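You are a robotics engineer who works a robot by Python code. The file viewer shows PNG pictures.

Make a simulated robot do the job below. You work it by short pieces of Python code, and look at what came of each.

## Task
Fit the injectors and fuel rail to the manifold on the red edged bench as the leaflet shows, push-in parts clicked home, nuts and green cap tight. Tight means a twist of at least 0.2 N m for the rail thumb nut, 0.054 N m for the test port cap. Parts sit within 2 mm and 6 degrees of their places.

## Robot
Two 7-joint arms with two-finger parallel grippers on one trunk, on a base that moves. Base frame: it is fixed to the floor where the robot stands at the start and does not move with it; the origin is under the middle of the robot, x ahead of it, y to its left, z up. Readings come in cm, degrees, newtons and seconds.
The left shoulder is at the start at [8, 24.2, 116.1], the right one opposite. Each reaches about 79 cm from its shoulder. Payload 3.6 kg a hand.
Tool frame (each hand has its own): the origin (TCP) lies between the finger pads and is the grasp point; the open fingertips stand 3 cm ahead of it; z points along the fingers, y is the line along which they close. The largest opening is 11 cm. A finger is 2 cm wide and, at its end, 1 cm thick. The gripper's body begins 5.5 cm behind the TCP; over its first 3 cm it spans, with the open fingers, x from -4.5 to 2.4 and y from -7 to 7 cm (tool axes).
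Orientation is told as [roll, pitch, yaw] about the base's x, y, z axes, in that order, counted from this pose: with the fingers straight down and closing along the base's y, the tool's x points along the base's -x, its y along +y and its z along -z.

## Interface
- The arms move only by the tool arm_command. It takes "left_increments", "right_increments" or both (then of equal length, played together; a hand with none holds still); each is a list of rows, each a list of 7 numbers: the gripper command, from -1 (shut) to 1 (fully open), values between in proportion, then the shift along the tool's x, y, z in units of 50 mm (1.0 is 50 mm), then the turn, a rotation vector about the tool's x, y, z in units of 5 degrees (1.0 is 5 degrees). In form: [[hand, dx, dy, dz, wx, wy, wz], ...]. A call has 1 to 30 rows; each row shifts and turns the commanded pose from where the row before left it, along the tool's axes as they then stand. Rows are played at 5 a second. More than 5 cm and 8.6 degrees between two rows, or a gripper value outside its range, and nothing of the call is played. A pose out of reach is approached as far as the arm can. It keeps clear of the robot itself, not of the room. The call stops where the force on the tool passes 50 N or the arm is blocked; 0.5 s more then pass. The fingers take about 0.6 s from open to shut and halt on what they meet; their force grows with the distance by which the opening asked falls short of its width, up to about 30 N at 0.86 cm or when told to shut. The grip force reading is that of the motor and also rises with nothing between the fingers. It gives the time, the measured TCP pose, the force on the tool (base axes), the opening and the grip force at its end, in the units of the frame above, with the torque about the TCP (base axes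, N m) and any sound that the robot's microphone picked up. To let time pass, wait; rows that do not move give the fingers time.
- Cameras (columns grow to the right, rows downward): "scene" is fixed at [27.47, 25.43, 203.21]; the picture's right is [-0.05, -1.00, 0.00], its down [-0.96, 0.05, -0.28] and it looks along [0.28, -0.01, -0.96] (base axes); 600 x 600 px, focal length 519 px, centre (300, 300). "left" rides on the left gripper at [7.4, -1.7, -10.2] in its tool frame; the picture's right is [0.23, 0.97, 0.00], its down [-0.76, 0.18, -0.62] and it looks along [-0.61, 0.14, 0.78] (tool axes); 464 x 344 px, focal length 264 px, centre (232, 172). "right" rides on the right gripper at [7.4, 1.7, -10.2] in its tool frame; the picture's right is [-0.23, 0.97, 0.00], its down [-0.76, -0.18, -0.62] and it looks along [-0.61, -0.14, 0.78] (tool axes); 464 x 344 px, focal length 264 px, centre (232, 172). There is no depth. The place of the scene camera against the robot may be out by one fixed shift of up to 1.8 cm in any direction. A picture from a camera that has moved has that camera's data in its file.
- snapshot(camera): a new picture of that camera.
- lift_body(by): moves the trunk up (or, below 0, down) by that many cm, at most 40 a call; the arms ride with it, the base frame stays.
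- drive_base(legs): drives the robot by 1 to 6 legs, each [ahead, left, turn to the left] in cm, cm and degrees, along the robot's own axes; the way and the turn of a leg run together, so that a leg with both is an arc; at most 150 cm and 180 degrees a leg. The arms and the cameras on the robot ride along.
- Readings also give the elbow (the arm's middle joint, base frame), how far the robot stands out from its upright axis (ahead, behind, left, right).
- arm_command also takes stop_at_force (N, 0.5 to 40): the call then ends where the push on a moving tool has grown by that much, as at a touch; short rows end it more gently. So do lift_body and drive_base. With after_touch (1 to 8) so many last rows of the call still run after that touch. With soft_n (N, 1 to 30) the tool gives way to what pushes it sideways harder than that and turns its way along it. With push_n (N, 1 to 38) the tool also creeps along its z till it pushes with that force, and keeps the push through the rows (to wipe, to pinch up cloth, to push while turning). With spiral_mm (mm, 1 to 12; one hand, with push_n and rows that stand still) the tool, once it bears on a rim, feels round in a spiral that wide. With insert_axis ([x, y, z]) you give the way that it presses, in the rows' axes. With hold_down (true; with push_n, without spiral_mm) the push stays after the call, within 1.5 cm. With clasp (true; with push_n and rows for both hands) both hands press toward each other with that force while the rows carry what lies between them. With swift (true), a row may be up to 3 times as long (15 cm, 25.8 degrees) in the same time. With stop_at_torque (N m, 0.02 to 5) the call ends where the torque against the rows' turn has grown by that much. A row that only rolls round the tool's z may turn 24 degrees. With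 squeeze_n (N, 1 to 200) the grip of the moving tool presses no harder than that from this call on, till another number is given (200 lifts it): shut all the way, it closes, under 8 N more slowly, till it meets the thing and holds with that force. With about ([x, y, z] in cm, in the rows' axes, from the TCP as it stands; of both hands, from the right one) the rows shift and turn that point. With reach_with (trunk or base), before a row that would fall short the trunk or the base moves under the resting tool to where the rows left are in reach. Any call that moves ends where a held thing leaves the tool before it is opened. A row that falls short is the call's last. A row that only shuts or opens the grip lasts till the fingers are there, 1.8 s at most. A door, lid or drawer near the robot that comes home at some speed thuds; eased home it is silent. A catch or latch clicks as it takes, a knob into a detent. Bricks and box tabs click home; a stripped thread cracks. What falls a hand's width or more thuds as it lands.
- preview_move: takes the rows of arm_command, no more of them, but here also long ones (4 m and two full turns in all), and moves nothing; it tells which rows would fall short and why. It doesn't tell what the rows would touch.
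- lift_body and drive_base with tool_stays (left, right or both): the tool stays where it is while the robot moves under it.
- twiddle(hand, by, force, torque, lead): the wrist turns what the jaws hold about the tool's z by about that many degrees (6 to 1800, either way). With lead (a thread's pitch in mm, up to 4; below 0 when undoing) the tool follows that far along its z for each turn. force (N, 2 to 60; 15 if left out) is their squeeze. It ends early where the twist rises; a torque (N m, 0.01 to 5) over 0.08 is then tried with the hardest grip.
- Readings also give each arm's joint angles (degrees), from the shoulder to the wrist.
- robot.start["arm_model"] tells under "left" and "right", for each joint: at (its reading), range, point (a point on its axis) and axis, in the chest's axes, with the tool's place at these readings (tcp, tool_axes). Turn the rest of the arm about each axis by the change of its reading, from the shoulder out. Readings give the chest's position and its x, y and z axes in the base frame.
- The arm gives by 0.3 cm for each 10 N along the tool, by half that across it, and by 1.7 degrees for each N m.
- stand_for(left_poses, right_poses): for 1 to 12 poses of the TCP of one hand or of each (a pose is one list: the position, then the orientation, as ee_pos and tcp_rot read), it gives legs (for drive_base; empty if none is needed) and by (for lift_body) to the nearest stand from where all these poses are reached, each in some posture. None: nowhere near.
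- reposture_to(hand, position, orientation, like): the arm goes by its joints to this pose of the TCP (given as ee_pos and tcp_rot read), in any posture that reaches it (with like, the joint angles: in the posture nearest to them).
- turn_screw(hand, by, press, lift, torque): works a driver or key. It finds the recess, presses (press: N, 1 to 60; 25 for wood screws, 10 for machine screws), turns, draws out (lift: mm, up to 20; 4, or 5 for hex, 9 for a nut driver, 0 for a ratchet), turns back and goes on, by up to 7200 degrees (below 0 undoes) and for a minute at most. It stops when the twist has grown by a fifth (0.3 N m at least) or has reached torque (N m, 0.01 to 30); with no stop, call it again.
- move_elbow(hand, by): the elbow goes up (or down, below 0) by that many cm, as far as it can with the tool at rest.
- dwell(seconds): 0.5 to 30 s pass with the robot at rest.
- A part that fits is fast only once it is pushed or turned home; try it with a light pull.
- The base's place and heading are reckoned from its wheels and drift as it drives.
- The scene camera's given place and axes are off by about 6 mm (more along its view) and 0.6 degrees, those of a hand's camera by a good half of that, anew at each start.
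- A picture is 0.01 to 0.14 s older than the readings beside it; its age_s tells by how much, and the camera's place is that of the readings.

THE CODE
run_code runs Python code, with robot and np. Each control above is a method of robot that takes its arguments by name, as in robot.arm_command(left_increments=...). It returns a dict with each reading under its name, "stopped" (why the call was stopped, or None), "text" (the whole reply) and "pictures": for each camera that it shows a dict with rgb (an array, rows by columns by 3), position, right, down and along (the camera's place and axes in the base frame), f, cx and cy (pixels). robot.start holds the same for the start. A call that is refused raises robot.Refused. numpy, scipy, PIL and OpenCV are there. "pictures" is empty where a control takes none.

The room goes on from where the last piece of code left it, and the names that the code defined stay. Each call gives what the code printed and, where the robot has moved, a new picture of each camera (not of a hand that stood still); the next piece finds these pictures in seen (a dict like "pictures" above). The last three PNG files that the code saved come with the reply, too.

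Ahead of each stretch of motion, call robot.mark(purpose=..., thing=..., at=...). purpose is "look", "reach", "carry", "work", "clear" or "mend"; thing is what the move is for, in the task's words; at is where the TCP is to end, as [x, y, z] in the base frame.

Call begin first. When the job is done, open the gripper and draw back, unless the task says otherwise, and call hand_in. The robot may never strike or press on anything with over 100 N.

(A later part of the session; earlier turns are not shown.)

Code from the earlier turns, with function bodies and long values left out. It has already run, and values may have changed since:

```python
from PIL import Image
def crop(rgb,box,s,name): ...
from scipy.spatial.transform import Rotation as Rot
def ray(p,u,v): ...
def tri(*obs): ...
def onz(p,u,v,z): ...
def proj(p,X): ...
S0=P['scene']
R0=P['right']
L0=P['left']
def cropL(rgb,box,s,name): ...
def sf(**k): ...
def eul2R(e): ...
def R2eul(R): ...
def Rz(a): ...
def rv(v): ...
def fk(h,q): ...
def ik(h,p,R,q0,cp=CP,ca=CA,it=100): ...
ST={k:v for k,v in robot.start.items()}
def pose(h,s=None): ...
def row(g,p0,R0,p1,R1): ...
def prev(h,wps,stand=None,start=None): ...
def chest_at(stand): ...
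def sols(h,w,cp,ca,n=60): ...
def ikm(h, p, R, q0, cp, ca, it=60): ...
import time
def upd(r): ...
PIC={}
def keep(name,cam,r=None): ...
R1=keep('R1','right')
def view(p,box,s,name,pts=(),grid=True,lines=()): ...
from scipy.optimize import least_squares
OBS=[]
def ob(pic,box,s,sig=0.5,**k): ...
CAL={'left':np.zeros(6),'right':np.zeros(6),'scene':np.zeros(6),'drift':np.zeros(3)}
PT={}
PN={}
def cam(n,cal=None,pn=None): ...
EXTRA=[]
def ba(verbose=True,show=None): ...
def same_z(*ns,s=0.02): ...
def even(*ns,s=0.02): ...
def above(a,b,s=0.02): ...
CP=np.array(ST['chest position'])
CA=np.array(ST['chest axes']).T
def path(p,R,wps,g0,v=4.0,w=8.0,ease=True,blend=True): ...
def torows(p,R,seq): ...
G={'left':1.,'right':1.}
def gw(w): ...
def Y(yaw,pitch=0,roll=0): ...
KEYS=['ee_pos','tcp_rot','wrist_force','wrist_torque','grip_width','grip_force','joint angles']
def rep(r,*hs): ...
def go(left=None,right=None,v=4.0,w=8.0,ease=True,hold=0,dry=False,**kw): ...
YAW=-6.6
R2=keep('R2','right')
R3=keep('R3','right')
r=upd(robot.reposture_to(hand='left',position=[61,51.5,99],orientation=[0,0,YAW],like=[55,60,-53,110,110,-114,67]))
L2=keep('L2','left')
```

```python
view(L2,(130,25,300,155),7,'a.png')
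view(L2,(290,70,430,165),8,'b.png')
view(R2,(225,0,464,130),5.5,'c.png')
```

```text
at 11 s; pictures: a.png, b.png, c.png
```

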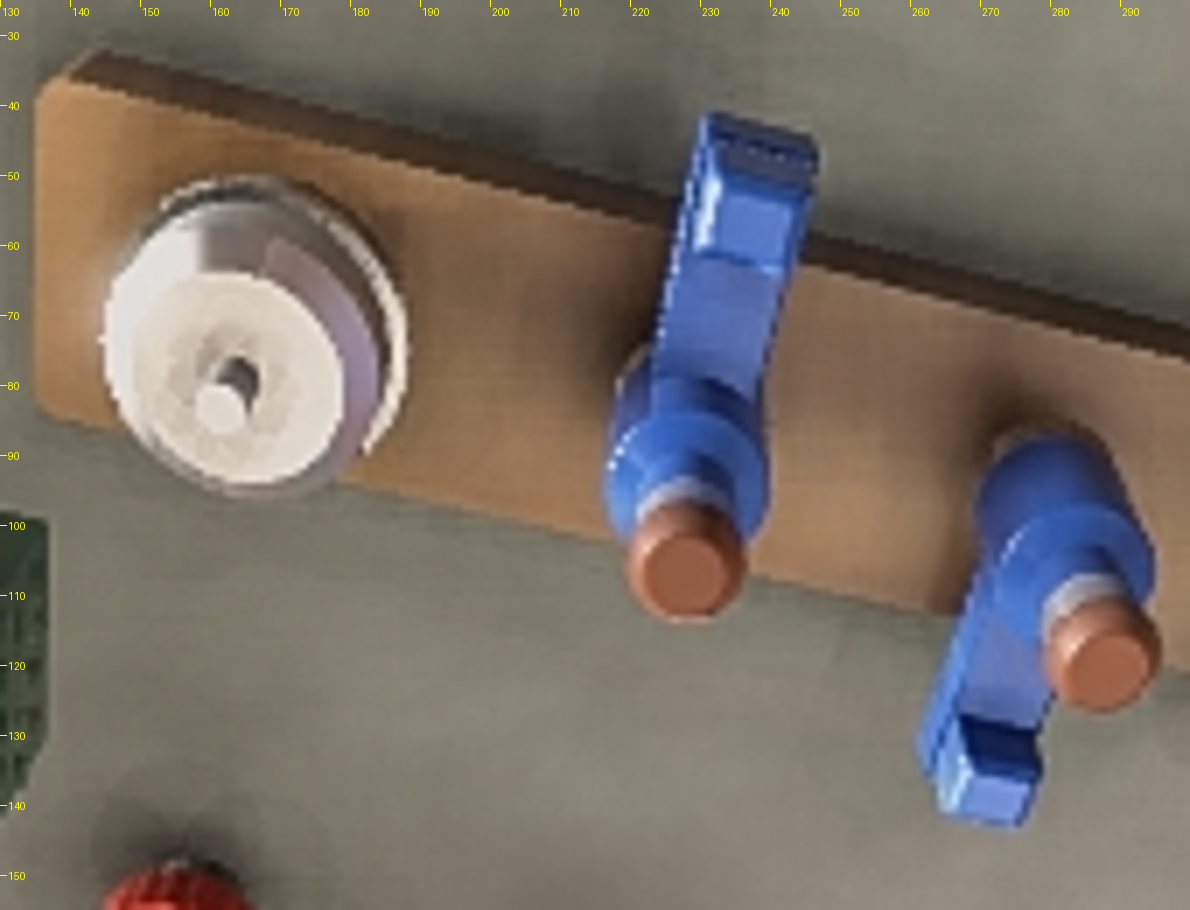

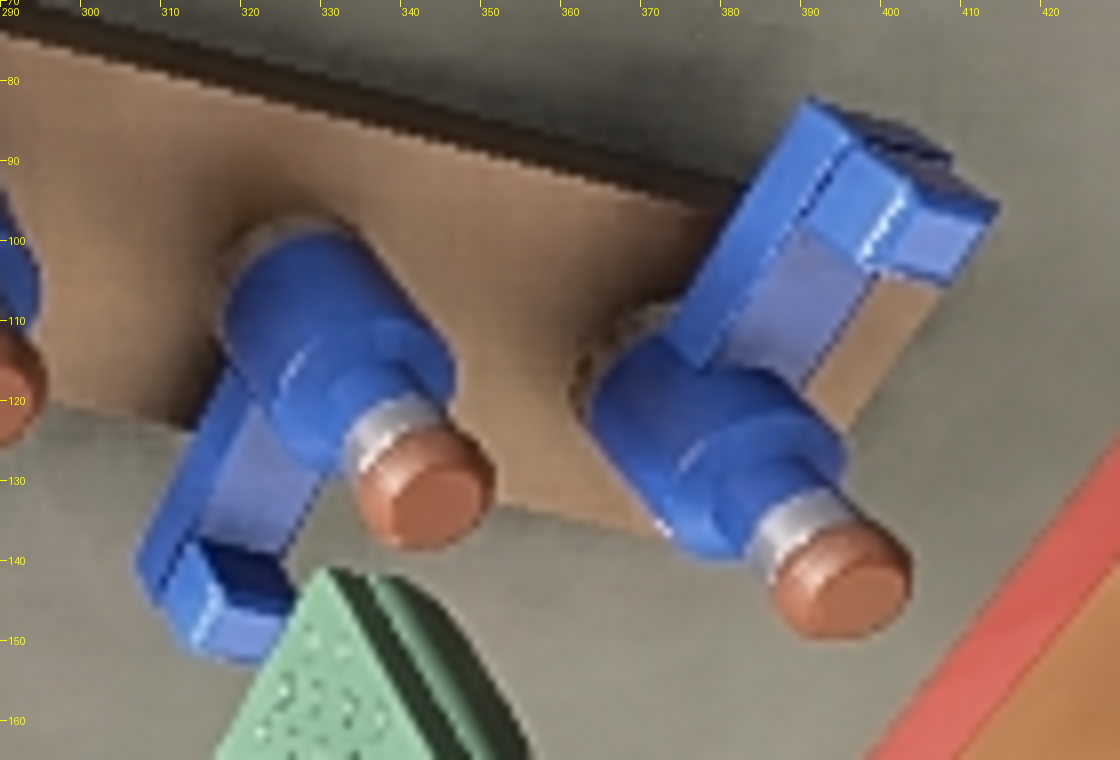

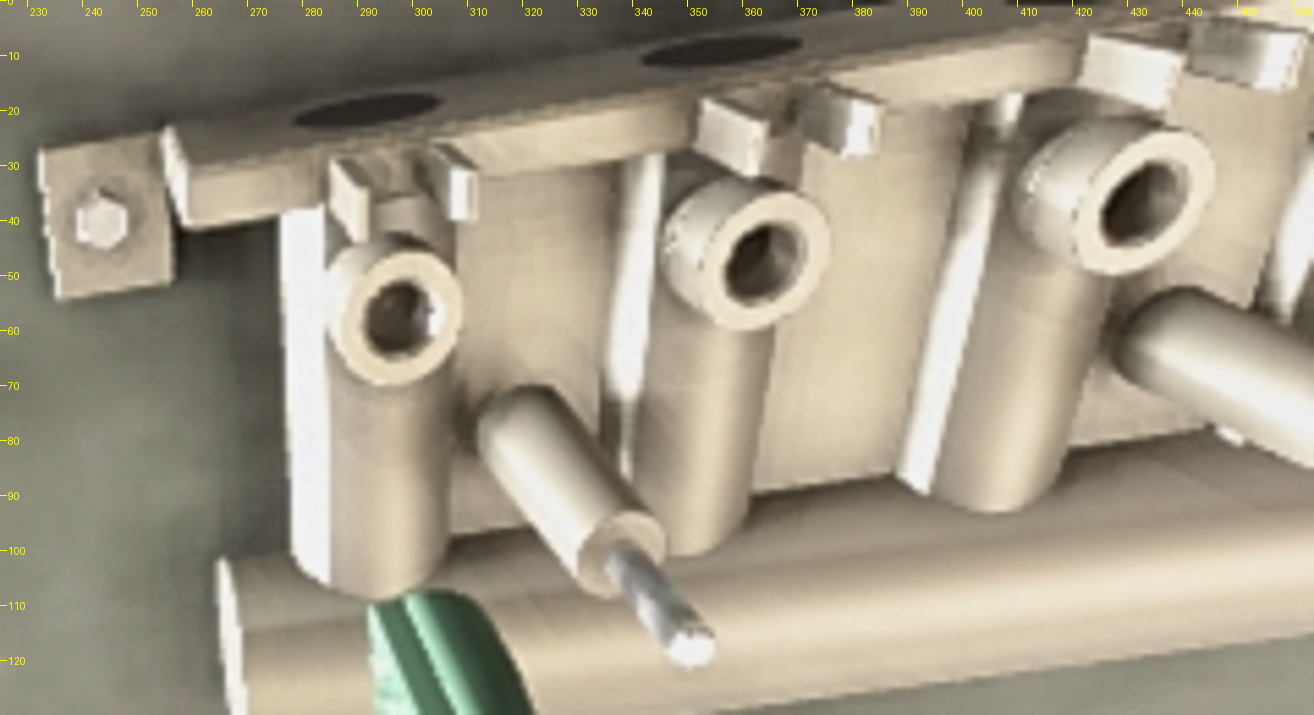

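```python
Image.fromarray(R2['rgb']).crop((165,160,305,228)).rotate(180).resize((1400,680),Image.LANCZOS).save('a.png')
view(L2,(40,50,170,180),7,'b.png')
view(R3,(150,0,330,180),6,'c.png')
```

```text
at 11 s; pictures: a.png, b.png, c.png
```

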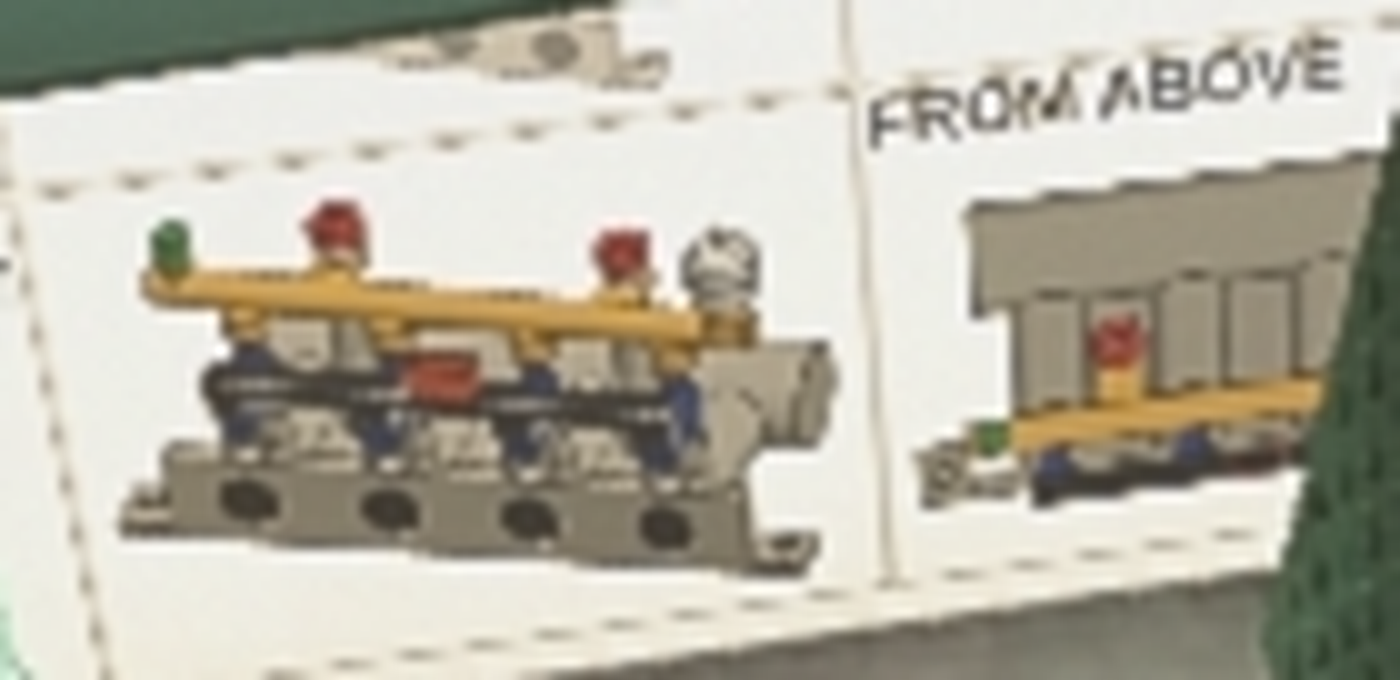

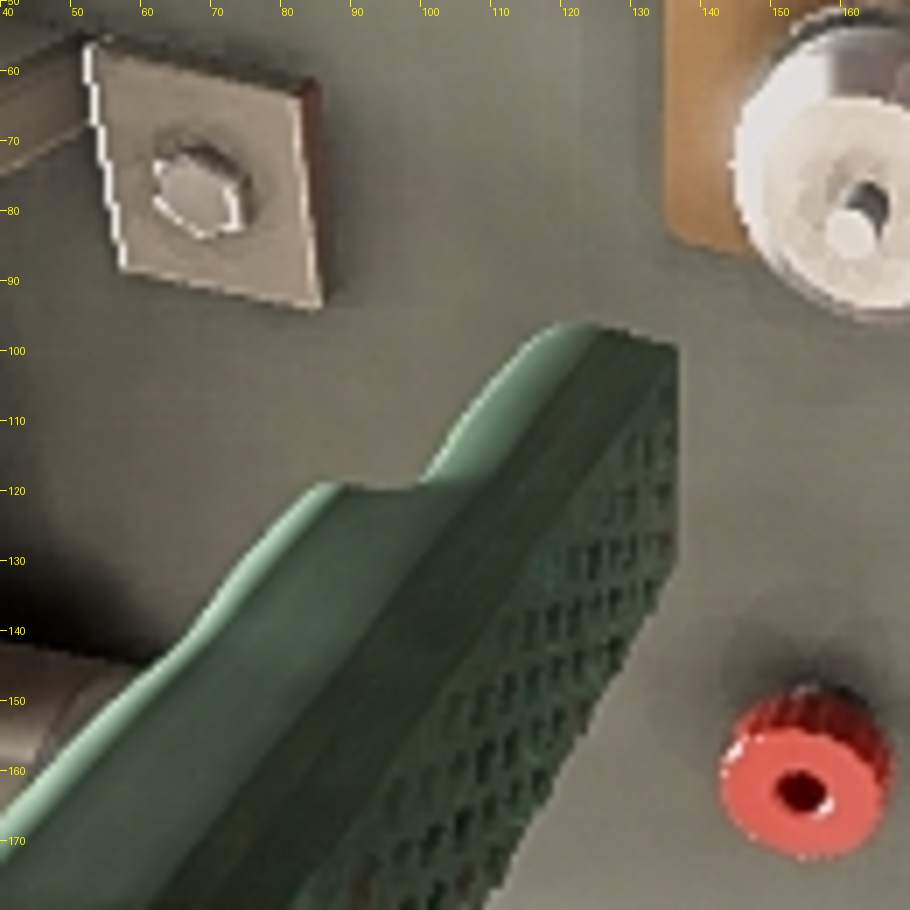

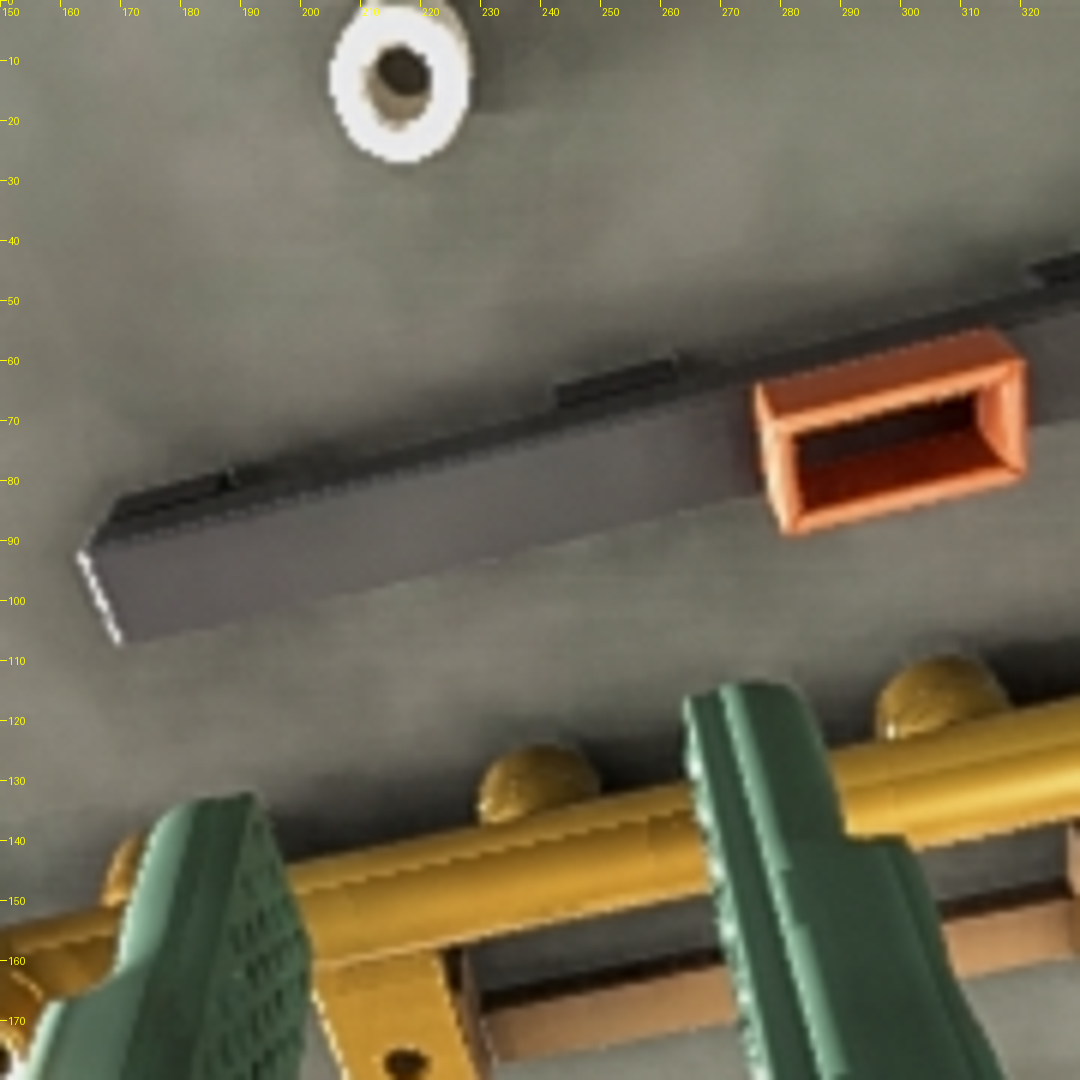

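```python
def camtool(n):
    c=cam(n,pn={});p=PIC[n];R=p['R'];t=p['tcp']
    return dict(c,position=R.T@(c['position']-t),right=R.T@c['right'],down=R.T@c['down'],along=R.T@c['along'])
for n in ['L1','L2','R1','R2','R3']:
    p=PIC[n];R=p['R'];print(n,np.round(R.T@(p['position']-p['tcp']),3).tolist(),np.round(R.T@p['right'],4).tolist(),np.round(R.T@p['along'],4).tolist())
def tips(w): return np.array([[1,-w/2,3],[-1,-w/2,3],[1,w/2,3],[-1,w/2,3]])
def two(p,boxes,s,name,pts=()):
    ims=[]
    for b in boxes:
        view(p,b,s,'t.tmp.png',pts);ims.append(Image.open('t.tmp.png').copy())
    W=sum(i.width for i in ims);H=max(i.height for i in ims);o=Image.new('RGB',(W,H));x=0
    for i in ims:o.paste(i,(x,0));x+=i.width
    import os;os.remove('t.tmp.png');o.save(name)
two(L2,[(110,90,160,150),(300,125,350,185)],12,'a.png',proj(camtool('L2'),tips(11)))
two(R1,[(110,130,160,190),(310,90,360,150)],12,'b.png',proj(camtool('R1'),tips(11)))
two(R2,[(145,125,195,185),(275,95,325,155)],12,'c.png',proj(camtool('R2'),tips(7)))
print(proj(camtool('L2'),tips(11)),proj(camtool('R1'),tips(11)),proj(camtool('R2'),tips(7)),proj(camtool('R3'),tips(3.96)))
```

```text
L1 [7.398, -1.77, -10.34] [0.2301, 0.9732, -0.0002] [-0.6061, 0.1434, 0.7823]
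L2 [7.298, -1.752, -10.367] [0.226, 0.9742, -0.0005] [-0.6067, 0.1411, 0.7823]
R1 [7.372, 1.725, -10.34] [-0.2281, 0.9737, -0.0014] [-0.6064, -0.1409, 0.7826]
R2 [7.539, 1.649, -10.291] [-0.2261, 0.9741, -0.0003] [-0.6084, -0.141, 0.7809]
R3 [7.384, 1.729, -10.166] [-0.2245, 0.9744, -0.0011] [-0.6097, -0.1396, 0.7802]
[[136.47  92.13]
 [136.14 125.25]
 [329.21 133.62]
 [314.91 160.58]] [[133.34 136.64]
 [147.92 163.68]
 [328.21  94.33]
 [328.5  127.58]] [[167.95 131.43]
 [180.12 159.22]
 [291.58 105.09]
 [294.69 136.76]] [[190.48 124.63]
 [201.18 153.63]
 [261.19 109.6 ]
 [266.65 140.83]]
at 11 s; pictures: a.png, b.png, c.png
```

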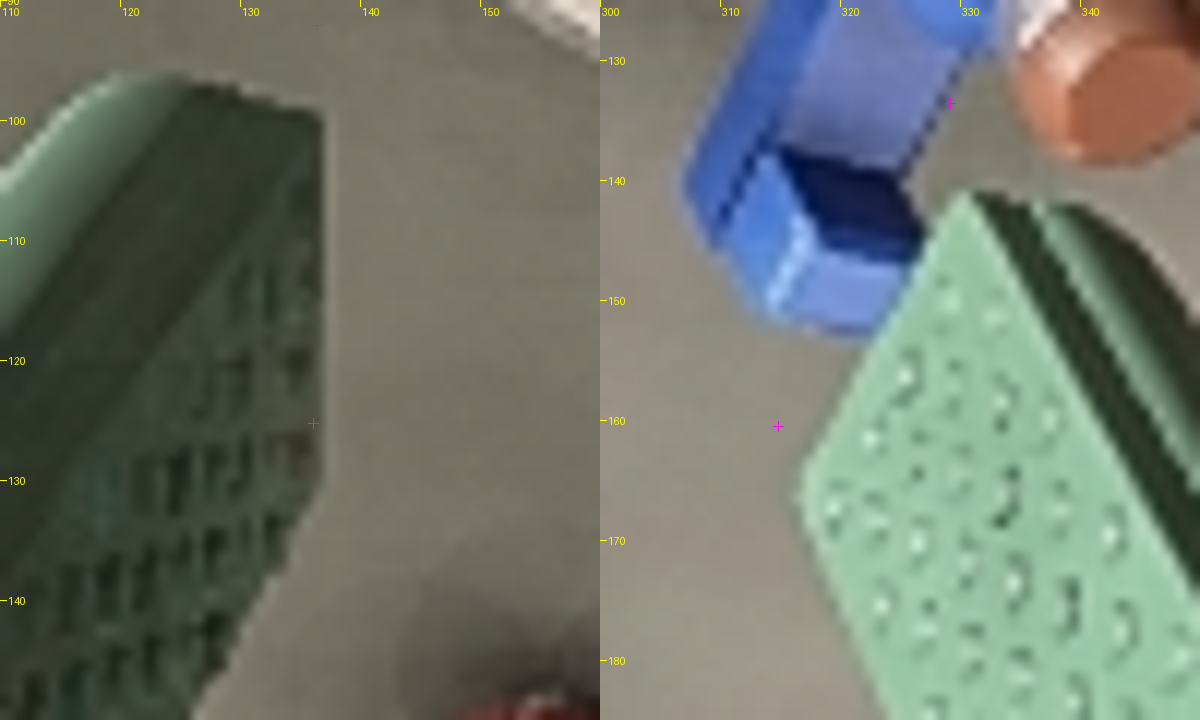

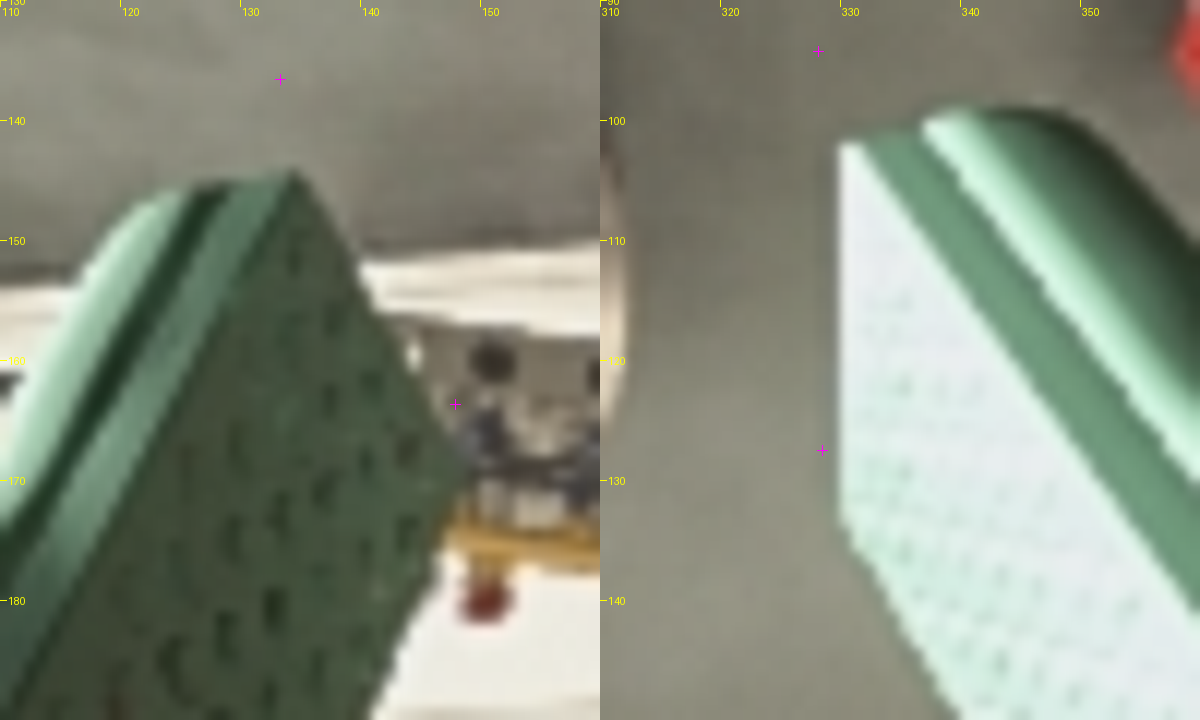

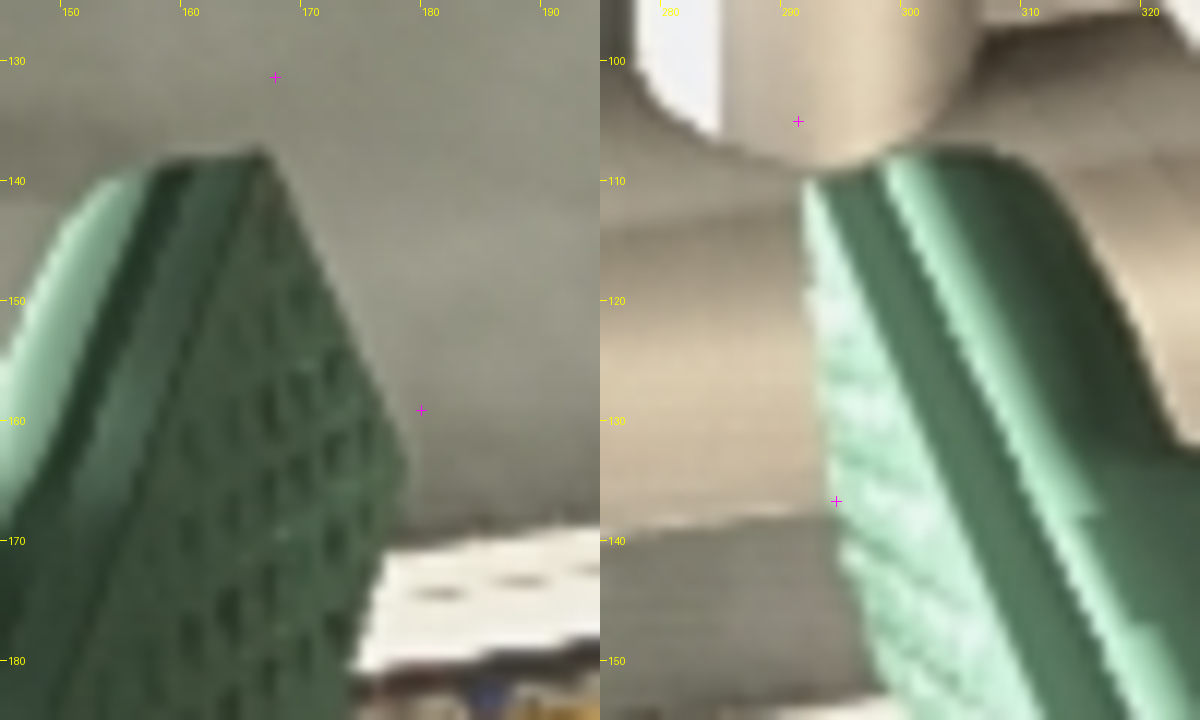

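```python
def mount(h):
    s=1 if h=='left' else -1
    al=np.array([-0.6077,0.1412*s,0.7815]);al/=np.linalg.norm(al);rt=np.array([0.1412*s,0.6077,0]);rt/=np.linalg.norm(rt)
    return np.array([7.4,-1.72*s,-10.24]),np.array([rt,np.cross(al,rt),al]).T
def orth(M): return Rot.from_matrix(M).as_matrix()
WCAM=0.5
def nominal(n):
    p=PIC[n];C=orth(np.array([p['right'],p['down'],p['along']]).T);o=np.array(p['position'],float)
    if p['cam']=='scene': return o,C,o
    mo,mC=mount(p['cam']);Ra=C@mC.T;ta=o-Ra@mo
    if 'tcp' in p:
        Rb,tb=p['R'],p['tcp'];Ra=Rb@rv(WCAM*Rot.from_matrix(Rb.T@Ra).as_rotvec());ta=tb+WCAM*(ta-tb)
    return ta+Ra@mo,Ra@mC,ta
NOM={}
def cam(n,cal=None,pn=None):
    cal=cal or CAL;p=PIC[n];c=cal[p['cam']]
    if n not in NOM: NOM[n]=nominal(n)
    o,C,t=NOM[n]
    o=o+C@c[:3];C=C@rv(np.radians(c[3:]))
    e=(pn if pn is not None else PN).get(n)
    if e is not None:
        Q=rv(np.radians(e[3:]));o=Q@(o-t)+t+e[:3];C=Q@C
    if p.get('early'):
        d=cal['drift'];Q=Rz(d[2]);c0=np.array([21,14,0.]);o=Q@(o-c0)+c0+[d[0],d[1],0];C=Q@C
    return dict(position=o,right=C[:,0],down=C[:,1],along=C[:,2],f=p['f'],cx=p['cx'],cy=p['cy'],rgb=p['rgb'])
def tcam(h,cal=None):
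    c=(cal or CAL)[h];o,C=mount(h);o=o+C@c[:3];C=C@rv(np.radians(c[3:]))
    return dict(position=o,right=C[:,0],down=C[:,1],along=C[:,2],f=263.8,cx=232.,cy=172.)
CAL['fing']=np.zeros(2)
FOB=[('left',11,[(137,99.3),(137,130.5),(330.5,140.5),(316.2,165.5)]),
     ('right',11,[(134.5,143.8),(149.3,169.3),(329.9,101.7),(329.9,133.2)]),
     ('right',7,[(166.7,137),(179,163.5),(291.8,109.7),(294.8,141)]),
     ('right',3.96,[(192.2,131.8),(202.5,159),(263.7,116),(np.nan,np.nan)])]
def tips(w,fg=None):
    fg=CAL['fing'] if fg is None else fg;a=1+fg[0];z=3+fg[1]
    return np.array([[a,-w/2,z],[-a,-w/2,z],[a,w/2,z],[-a,w/2,z]])
TOB=[] # (hand, tool point, uv, sigma)
def ba(verbose=True,show=None):
    names=sorted({o[1] for o in OBS if sum(1 for q in OBS if q[1]==o[1])>1})
    obs=[o for o in OBS if o[1] in names];pics=sorted({o[0] for o in obs if PIC[o[0]]['cam']!='scene'})
    for n in names:
        if n not in PT: PT[n]=tri(*[(cam(o[0]),o[2],o[3]) for o in obs if o[1]==n])[0]
    x0=np.r_[CAL['left'],CAL['right'],CAL['scene'],CAL['drift'],CAL['fing'],np.concatenate([PN.get(p,np.zeros(6)) for p in pics]),np.concatenate([PT[n] for n in names])]
    k=23+6*len(pics)
    sg=np.r_[[.25]*3,[.3]*3,[.25]*3,[.3]*3,[1.2]*3,[.6]*3,.5,.5,.5,.05,.3,([.04]*3+[.08]*3)*len(pics)]
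    by={}
    for o in obs: by.setdefault(o[0],[]).append(o)
    idx={n:i for i,n in enumerate(names)}
    arr={pc:(np.array([idx[o[1]] for o in L]),np.array([o[2:4] for o in L]),np.array([o[4] for o in L])) for pc,L in by.items()}
    def un(x):
        return {'left':x[:6],'right':x[6:12],'scene':x[12:18],'drift':x[18:21],'fing':x[21:23]},{p:x[23+6*i:29+6*i] for i,p in enumerate(pics)},x[k:].reshape(-1,3)
    def f(x):
        cal,pn,X=un(x);r=[]
        for pc,(I,U,S) in arr.items(): r.append(((proj(cam(pc,cal,pn),X[I])-U)/S[:,None]).ravel())
        r.append(x[:k]/sg)
        tc={h:tcam(h,cal) for h in('left','right')}
        for h,w,U in FOB: r.append(np.nan_to_num((proj(tc[h],tips(w,cal['fing']))-U)/0.7).ravel())
        D=dict(zip(names,X))
        for e in EXTRA: r.append(np.atleast_1d(e(D)))
        return np.concatenate(r)
    s=least_squares(f,x0,loss='soft_l1',f_scale=2,x_scale='jac',max_nfev=15)
    cal,pn,X=un(s.x);CAL.update(cal);PN.update(pn);PT.update(dict(zip(names,X)))
    cov=np.linalg.inv(s.jac.T@s.jac);sd=np.sqrt(np.diag(cov))
    if verbose:
        print('left',CAL['left'],sd[:6]);print('right',CAL['right'],sd[6:12]);print('fing',CAL['fing'],sd[21:23],'cost',round(s.cost,1),len(s.fun)-len(x0))
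        for i,n in enumerate(names):
            if show is None or n in show: print(n,PT[n],sd[k+3*i:k+3*i+3])
        for o in obs:
            e=proj(cam(o[0]),PT[o[1]])-o[2:4]
            if np.abs(e).max()>2.5*o[4]: print(' res',o[0],o[1],e)
ob('L2',(130,25),7,i4=(688,577),i3=(1107,669),reg=(222,409),g4=(750,228),g3=(990,798))
ob('L2',(290,70),8,i2=(434,505),i1=(851,597),g1=(935,243))
ob('L2',(40,50),7,boltL=(197,198),nutB=(802,792))
ob('R2',(225,0),5.5,p4=(400,317),p3=(763,260),p2=(1147,202),boltR=(101,222),h4=(368,111),h3=(721,50),st2=(692,648),sh2=(621,552))
ob('R2',(0,0),2.8,sig=0.6,cap=(351,402),earL=(434,310),earR=(174,348),tport=(533,230),orange=(237,122),sp2=(179,554))
ob('R3',(0,0),2.8,sig=0.6,earL=(970,428),earR=(609,497),tport=(1223,330),sock=(401,494))
ob('R3',(150,0),6,sp1=(398,88),orange=(899,447))
ob('R1',(350,0),8,g4=(745,47),g3=(864,400))
ob('L1',(140,70),8,g4=(548,247),g3=(651,582),g1=(1160,510))
ob('S0',(100,280),10,g1=(130,378),g2=(384,103),g3=(604,114),g4=(803,405))
EXTRA+= [above('st2','sh2'),same_z('sh1','sh2'),same_z('g1','g3','g4',s=.04),same_z('sp1','sp2',s=.05)]
t=time.time();ba();print(time.time()-t)
for h,w,U in FOB: print(h,w,(proj(tcam(h),tips(w))-U).ravel())
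for n in PN: print(n,PN[n])
```

```text
left [-0.13  0.   -0.13  0.07  0.2  -0.06] [0.07 0.11 0.14 0.14 0.14 0.11]
right [ 0.05 -0.13  0.    0.13  0.02  0.19] [0.04 0.11 0.14 0.13 0.12 0.08]
fing [-0.06 -0.43] [0.01 0.17] cost 117.7 203
boltL [64.23 35.47 82.86] [0.09 0.08 0.21]
boltR [60.47  2.55 82.84] [0.09 0.08 0.21]
cap [ 70.22 -19.33  83.31] [0.17 0.18 0.32]
earL [ 66.04 -11.99  83.69] [0.11 0.08 0.21]
earR [ 64.39 -26.41  83.67] [0.11 0.1  0.22]
g1 [61.02 67.09 86.91] [0.11 0.13 0.22]
g3 [66.45 55.99 86.88] [0.12 0.08 0.22]
g4 [59.26 51.59 86.86] [0.09 0.07 0.22]
h1 [62.02 30.03 84.4 ] [0.09 0.07 0.2 ]
h2 [61.19 22.85 84.4 ] [0.08 0.06 0.2 ]
h3 [60.36 15.66 84.4 ] [0.08 0.06 0.2 ]
h4 [59.53  8.48 84.4 ] [0.08 0.07 0.2 ]
i1 [64.41 66.82 89.03] [0.12 0.13 0.22]
i2 [63.81 61.65 89.04] [0.11 0.1  0.22]
i3 [63.22 56.47 89.03] [0.11 0.08 0.22]
i4 [62.63 51.3  89.04] [0.09 0.07 0.21]
nutA [50.19 13.42 84.03] [0.11 0.1  0.24]
nutB [73.   43.61 84.03] [0.13 0.08 0.23]
orange [ 55.2  -15.28  85.62] [0.08 0.06 0.21]
p1 [65.2  29.63 87.87] [0.09 0.07 0.2 ]
p2 [64.38 22.46 87.87] [0.08 0.06 0.2 ]
p3 [63.56 15.29 87.87] [0.08 0.06 0.2 ]
p4 [62.74  8.12 87.87] [0.08 0.07 0.2 ]
reg [61.91 45.57 87.02] [0.1  0.07 0.22]
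sh1 [68.85 25.54 91.71] [0.11 0.07 0.22]
sh2 [67.41 11.34 91.7 ] [0.1  0.07 0.22]
sock [ 59.84 -32.88  85.87] [0.26 0.3  0.48]
sp1 [ 49.   -20.22  84.14] [0.08 0.07 0.34]
sp2 [ 77.34 -35.46  84.14] [0.2  0.27 0.34]
st1 [68.85 25.54 95.32] [0.11 0.07 0.22]
st2 [67.42 11.34 95.32] [0.1  0.07 0.22]
tport [62.62 -4.87 86.41] [0.08 0.07 0.19]
 res R1 st2 [1.3  1.23]
 res L1 reg [-1.3   0.71]
 res L2 reg [ 0.5 -1.5]
 res R2 sh2 [0.6  2.26]
 res R2 orange [ 0.3  -1.58]
 res L1 g4 [-0.28  2.33]
2.9561474323272705
left 11 [-3.64 -0.13 -3.73  0.11  0.14  0.51  0.53  0.94]
right 11 [-1.82 -0.35 -2.54 -0.34  1.99 -0.58  1.97 -0.55]
right 7 [-0.92 -0.58 -1.27 -0.61  0.53 -0.17  0.54 -1.18]
right 3.96 [-0.4  -0.91 -0.5  -0.88 -0.37 -0.31   nan   nan]
L0 [ 0.01  0.02 -0.01  0.08 -0.01  0.04]
L1 [ 0.01 -0.01 -0.   -0.05 -0.01 -0.  ]
R0 [ 0.   -0.01 -0.01 -0.03  0.02 -0.01]
R1 [ 0.03  0.04  0.02  0.08 -0.07  0.01]
L2 [-0.04  0.04 -0.06  0.06  0.03  0.03]
R2 [ 0.05 -0.06 -0.01 -0.09 -0.08 -0.12]
R3 [ 0.06 -0.01  0.01 -0.03 -0.06 -0.02]
at 11 s; pictures: none, as the robot has not moved
```

```python
import inspect
CAL['fing']=np.r_[CAL['fing'][:2],0.]
def tips(w,fg=None):
    fg=CAL['fing'] if fg is None else fg;a=1+fg[0];z=3+fg[1];w=w*(1+fg[2])
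    return np.array([[a,-w/2,z],[-a,-w/2,z],[a,w/2,z],[-a,w/2,z]])
def ba(verbose=True,show=None,nfev=25):
    names=sorted({o[1] for o in OBS if sum(1 for q in OBS if q[1]==o[1])>1})
    obs=[o for o in OBS if o[1] in names];pics=sorted({o[0] for o in obs if PIC[o[0]]['cam']!='scene'})
    for n in names:
        if n not in PT: PT[n]=tri(*[(cam(o[0]),o[2],o[3]) for o in obs if o[1]==n])[0]
    x0=np.r_[CAL['left'],CAL['right'],CAL['scene'],CAL['drift'],CAL['fing'],np.concatenate([PN.get(p,np.zeros(6)) for p in pics]),np.concatenate([PT[n] for n in names])]
    k=24+6*len(pics)
    sg=np.r_[[.25]*3,[.3]*3,[.25]*3,[.3]*3,[1.2]*3,[.6]*3,.5,.5,.5,.05,.3,.015,([.04]*3+[.08]*3)*len(pics)]
    by={}
    for o in obs: by.setdefault(o[0],[]).append(o)
    idx={n:i for i,n in enumerate(names)}
    arr={pc:(np.array([idx[o[1]] for o in L]),np.array([o[2:4] for o in L]),np.array([o[4] for o in L])) for pc,L in by.items()}
    def un(x):
        return {'left':x[:6],'right':x[6:12],'scene':x[12:18],'drift':x[18:21],'fing':x[21:24]},{p:x[24+6*i:30+6*i] for i,p in enumerate(pics)},x[k:].reshape(-1,3)
    def f(x):
        cal,pn,X=un(x);r=[]
        for pc,(I,U,S) in arr.items(): r.append(((proj(cam(pc,cal,pn),X[I])-U)/S[:,None]).ravel())
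        r.append(x[:k]/sg)
        tc={h:tcam(h,cal) for h in('left','right')}
        for h,w,U in FOB: r.append(np.nan_to_num((proj(tc[h],tips(w,cal['fing']))-U)/0.7).ravel())
        D=dict(zip(names,X))
        for e in EXTRA: r.append(np.atleast_1d(e(D)))
        return np.concatenate(r)
    x=x0.copy()
    for it in range(5):
        r0=f(x);J=np.array([(f(x+1e-4*e)-r0)/1e-4 for e in np.eye(len(x))]).T
        dx=np.zeros(len(x))
        for j in range(6):
            w=(1+((r0+J@dx)/2.5)**2)**-0.25;Jw=J*w[:,None];dx=-np.linalg.solve(Jw.T@Jw,Jw.T@(r0*w))
        x+=dx
        if np.abs(dx).max()<0.02:break
    cal,pn,X=un(x);CAL.update(cal);PN.update(pn);PT.update(dict(zip(names,X)))
    sd=np.sqrt(np.diag(np.linalg.inv(Jw.T@Jw)));r0=f(x)
    if verbose:
        print('left',CAL['left'],sd[:6]);print('right',CAL['right'],sd[6:12]);print('fing',CAL['fing'].round(3).tolist(),sd[21:24],'chi2',round(r0@r0,1),len(r0)-len(x0))
        for i,n in enumerate(names):
            if show is None or n in show: print(n,PT[n],sd[k+3*i:k+3*i+3])
        for o in obs:
            e=proj(cam(o[0]),PT[o[1]])-o[2:4]
            if np.abs(e).max()>3*o[4]: print(' res',o[0],o[1],e)
OBS[:]=[o for o in OBS if o[:2] not in[('L1','g4'),('R2','sh2')]]
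ba(show=['i4','i1','g4','g1','g3','i3','p1','p4','boltL','st1'])
for h,w,U in FOB: print(h,w,(proj(tcam(h),tips(w))-U).ravel())
def circ(c,r,n=25):
    a=np.linspace(0,2*np.pi,n);return np.array(c)+r*np.c_[np.cos(a),np.sin(a),0*a]
c=cam('L2');ls=[]
for n in ['i4','i3','i2','i1']:
    for dz,r_ in [(0,.4),(-.3,.55),(-1.9,.9),(-4.6,.9)]: ls.append(proj(c,circ(PT[n]+[0,0,dz],r_)))
view(PIC['L2'],(205,35,425,160),6,'a.png',lines=ls)
for a,b in [('i4','g4'),('i1','g1'),('g3','i3'),]:
    d=PT[a]-PT[b];print(a,np.degrees(np.arctan2(d[1],d[0])),np.hypot(*d[:2]))
```

```text
left [-0.19 -0.13 -0.19 -0.04  0.1  -0.02] [0.04 0.11 0.15 0.13 0.12 0.1 ]
right [ 0.06 -0.32 -0.04  0.02 -0.09  0.36] [0.03 0.11 0.15 0.12 0.11 0.08]
fing [-0.035, -0.169, -0.002] [0.02 0.19 0.01] chi2 107.1 199
boltL [64.07 35.38 83.1 ] [0.12 0.07 0.19]
g1 [61.01 66.95 86.94] [0.13 0.12 0.21]
g3 [66.39 55.83 86.94] [0.14 0.07 0.21]
g4 [59.21 51.46 86.93] [0.12 0.06 0.21]
i1 [64.33 66.58 89.17] [0.14 0.12 0.21]
i3 [63.11 56.29 89.17] [0.13 0.07 0.21]
i4 [62.52 51.15 89.17] [0.12 0.06 0.21]
p1 [64.98 29.54 88.12] [0.12 0.07 0.19]
p4 [62.44  8.15 88.12] [0.11 0.06 0.19]
st1 [68.57 25.47 95.83] [0.13 0.06 0.2 ]
left 11 [-0.02 -0.06 -0.31  0.37 -0.01 -0.4   0.28  0.32]
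right 11 [ 0.07  0.03 -0.53  0.2   0.23 -0.    0.44  0.22]
right 7 [ 0.37 -0.17  0.15 -0.04 -0.51  0.36 -0.28 -0.46]
right 3.96 [ 0.41 -0.48  0.47 -0.27 -0.87  0.2    nan   nan]
i4 -5.362013373328625 3.325145051425586
i1 -6.40403807879914 3.336669264755911
g3 -8.011019036342446 3.3095040402176505
at 11 s; pictures: a.png
```

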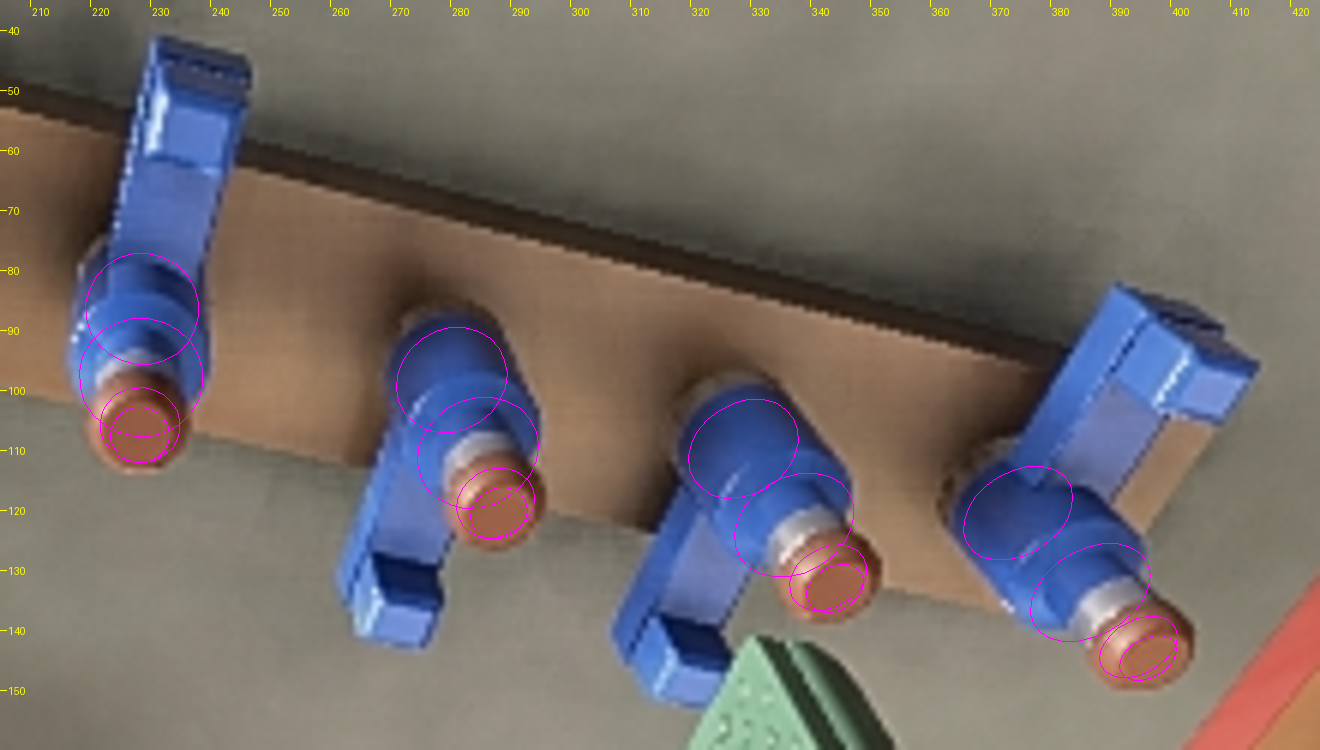

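```python
YAW=-6.75
tg=np.r_[PT['i4'][:2],92.8]
robot.mark(purpose='reach',thing='first injector',at=[*PT['i4'][:2].round(2).tolist(),87.9])
r=go(left=[(tg,Y(YAW),gw(3.8))],v=1.8)
print(tg,r['right_ee_pos'],r['chest position'])
L3=keep('L3','left');print(nominal('L3')[2],L3['position'],r['pictures']['left']['position'])
c=cam('L3');view(L3,(130,40,340,200),6,'a.png',pts=[proj(c,PT[n]) for n in ['i4','i3','g4','g3','reg']]+list(proj(tcam('left'),tips(r['left_grip_width']))))
```

```text
stopped: None
clock: 12.7 | left joints allow a turn about the tool's z of: [240.0, -110.0]
left ee_pos=[62.54, 51.18, 92.75] tcp_rot=[-0.2, 0.3, -7.0] wrist_force=[-0.8, -0.9, -0.7] wrist_torque=[-0.03, -0.03, -0.01] grip_width=3.8 grip_force=0.1 joint angles=[49.5, 61.6, -54.3, 106.5, 103.8, -108.7, 63.1]
[62.52 51.15 92.8 ] [53.65, -20.75, 97.29] [25.44, 14.37, 124.41]
Traceback (most recent call last):
  File "code21", line 7, in <module>
    L3=keep('L3','left');print(nominal('L3')[2],L3['position'],r['pictures']['left']['position'])
                                                               ~~~~~~~~~~~~~^^^^^^^^
KeyError: 'left'
at 13 s; pictures: scene, left
```

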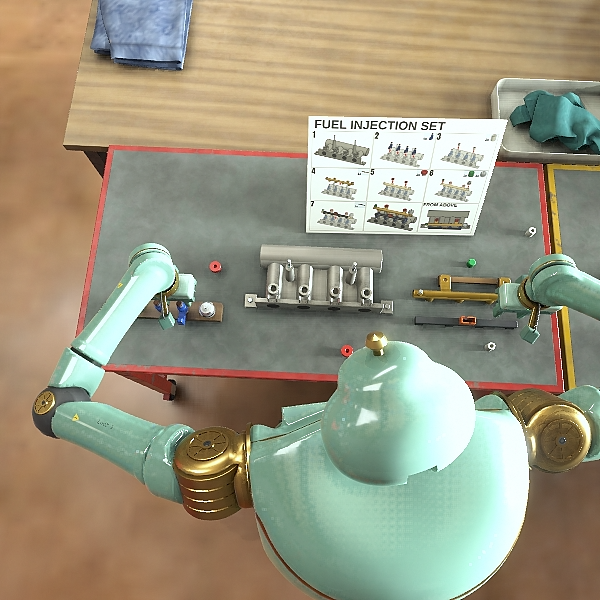

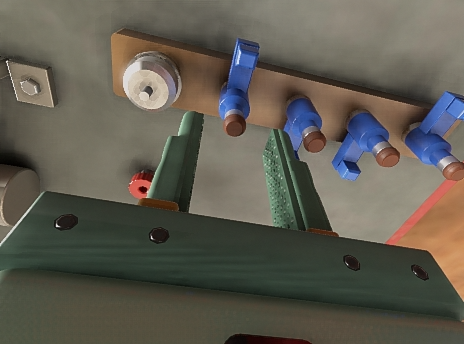

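```python
print(nominal('L3')[2],L3['position'],seen['left']['position'],R2eul(orth(np.array([L3['right'],L3['down'],L3['along']]).T)@mount('left')[1].T))
c=cam('L3');view(L3,(120,30,340,180),6,'a.png',pts=[proj(c,PT[n]) for n in ['i4','i3','g4','g3','reg']]+list(proj(tcam('left'),tips(3.8))))
view(L3,(320,80,464,200),8,'b.png',pts=[proj(c,PT[n]) for n in ['i2','i1','g1']])
```

```text
[62.55 51.23 92.75] [ 55.05  50.48 103.03] [ 55.05  50.48 103.03] [-0.15  0.27 -6.85]
at 13 s; pictures: a.png, b.png
```

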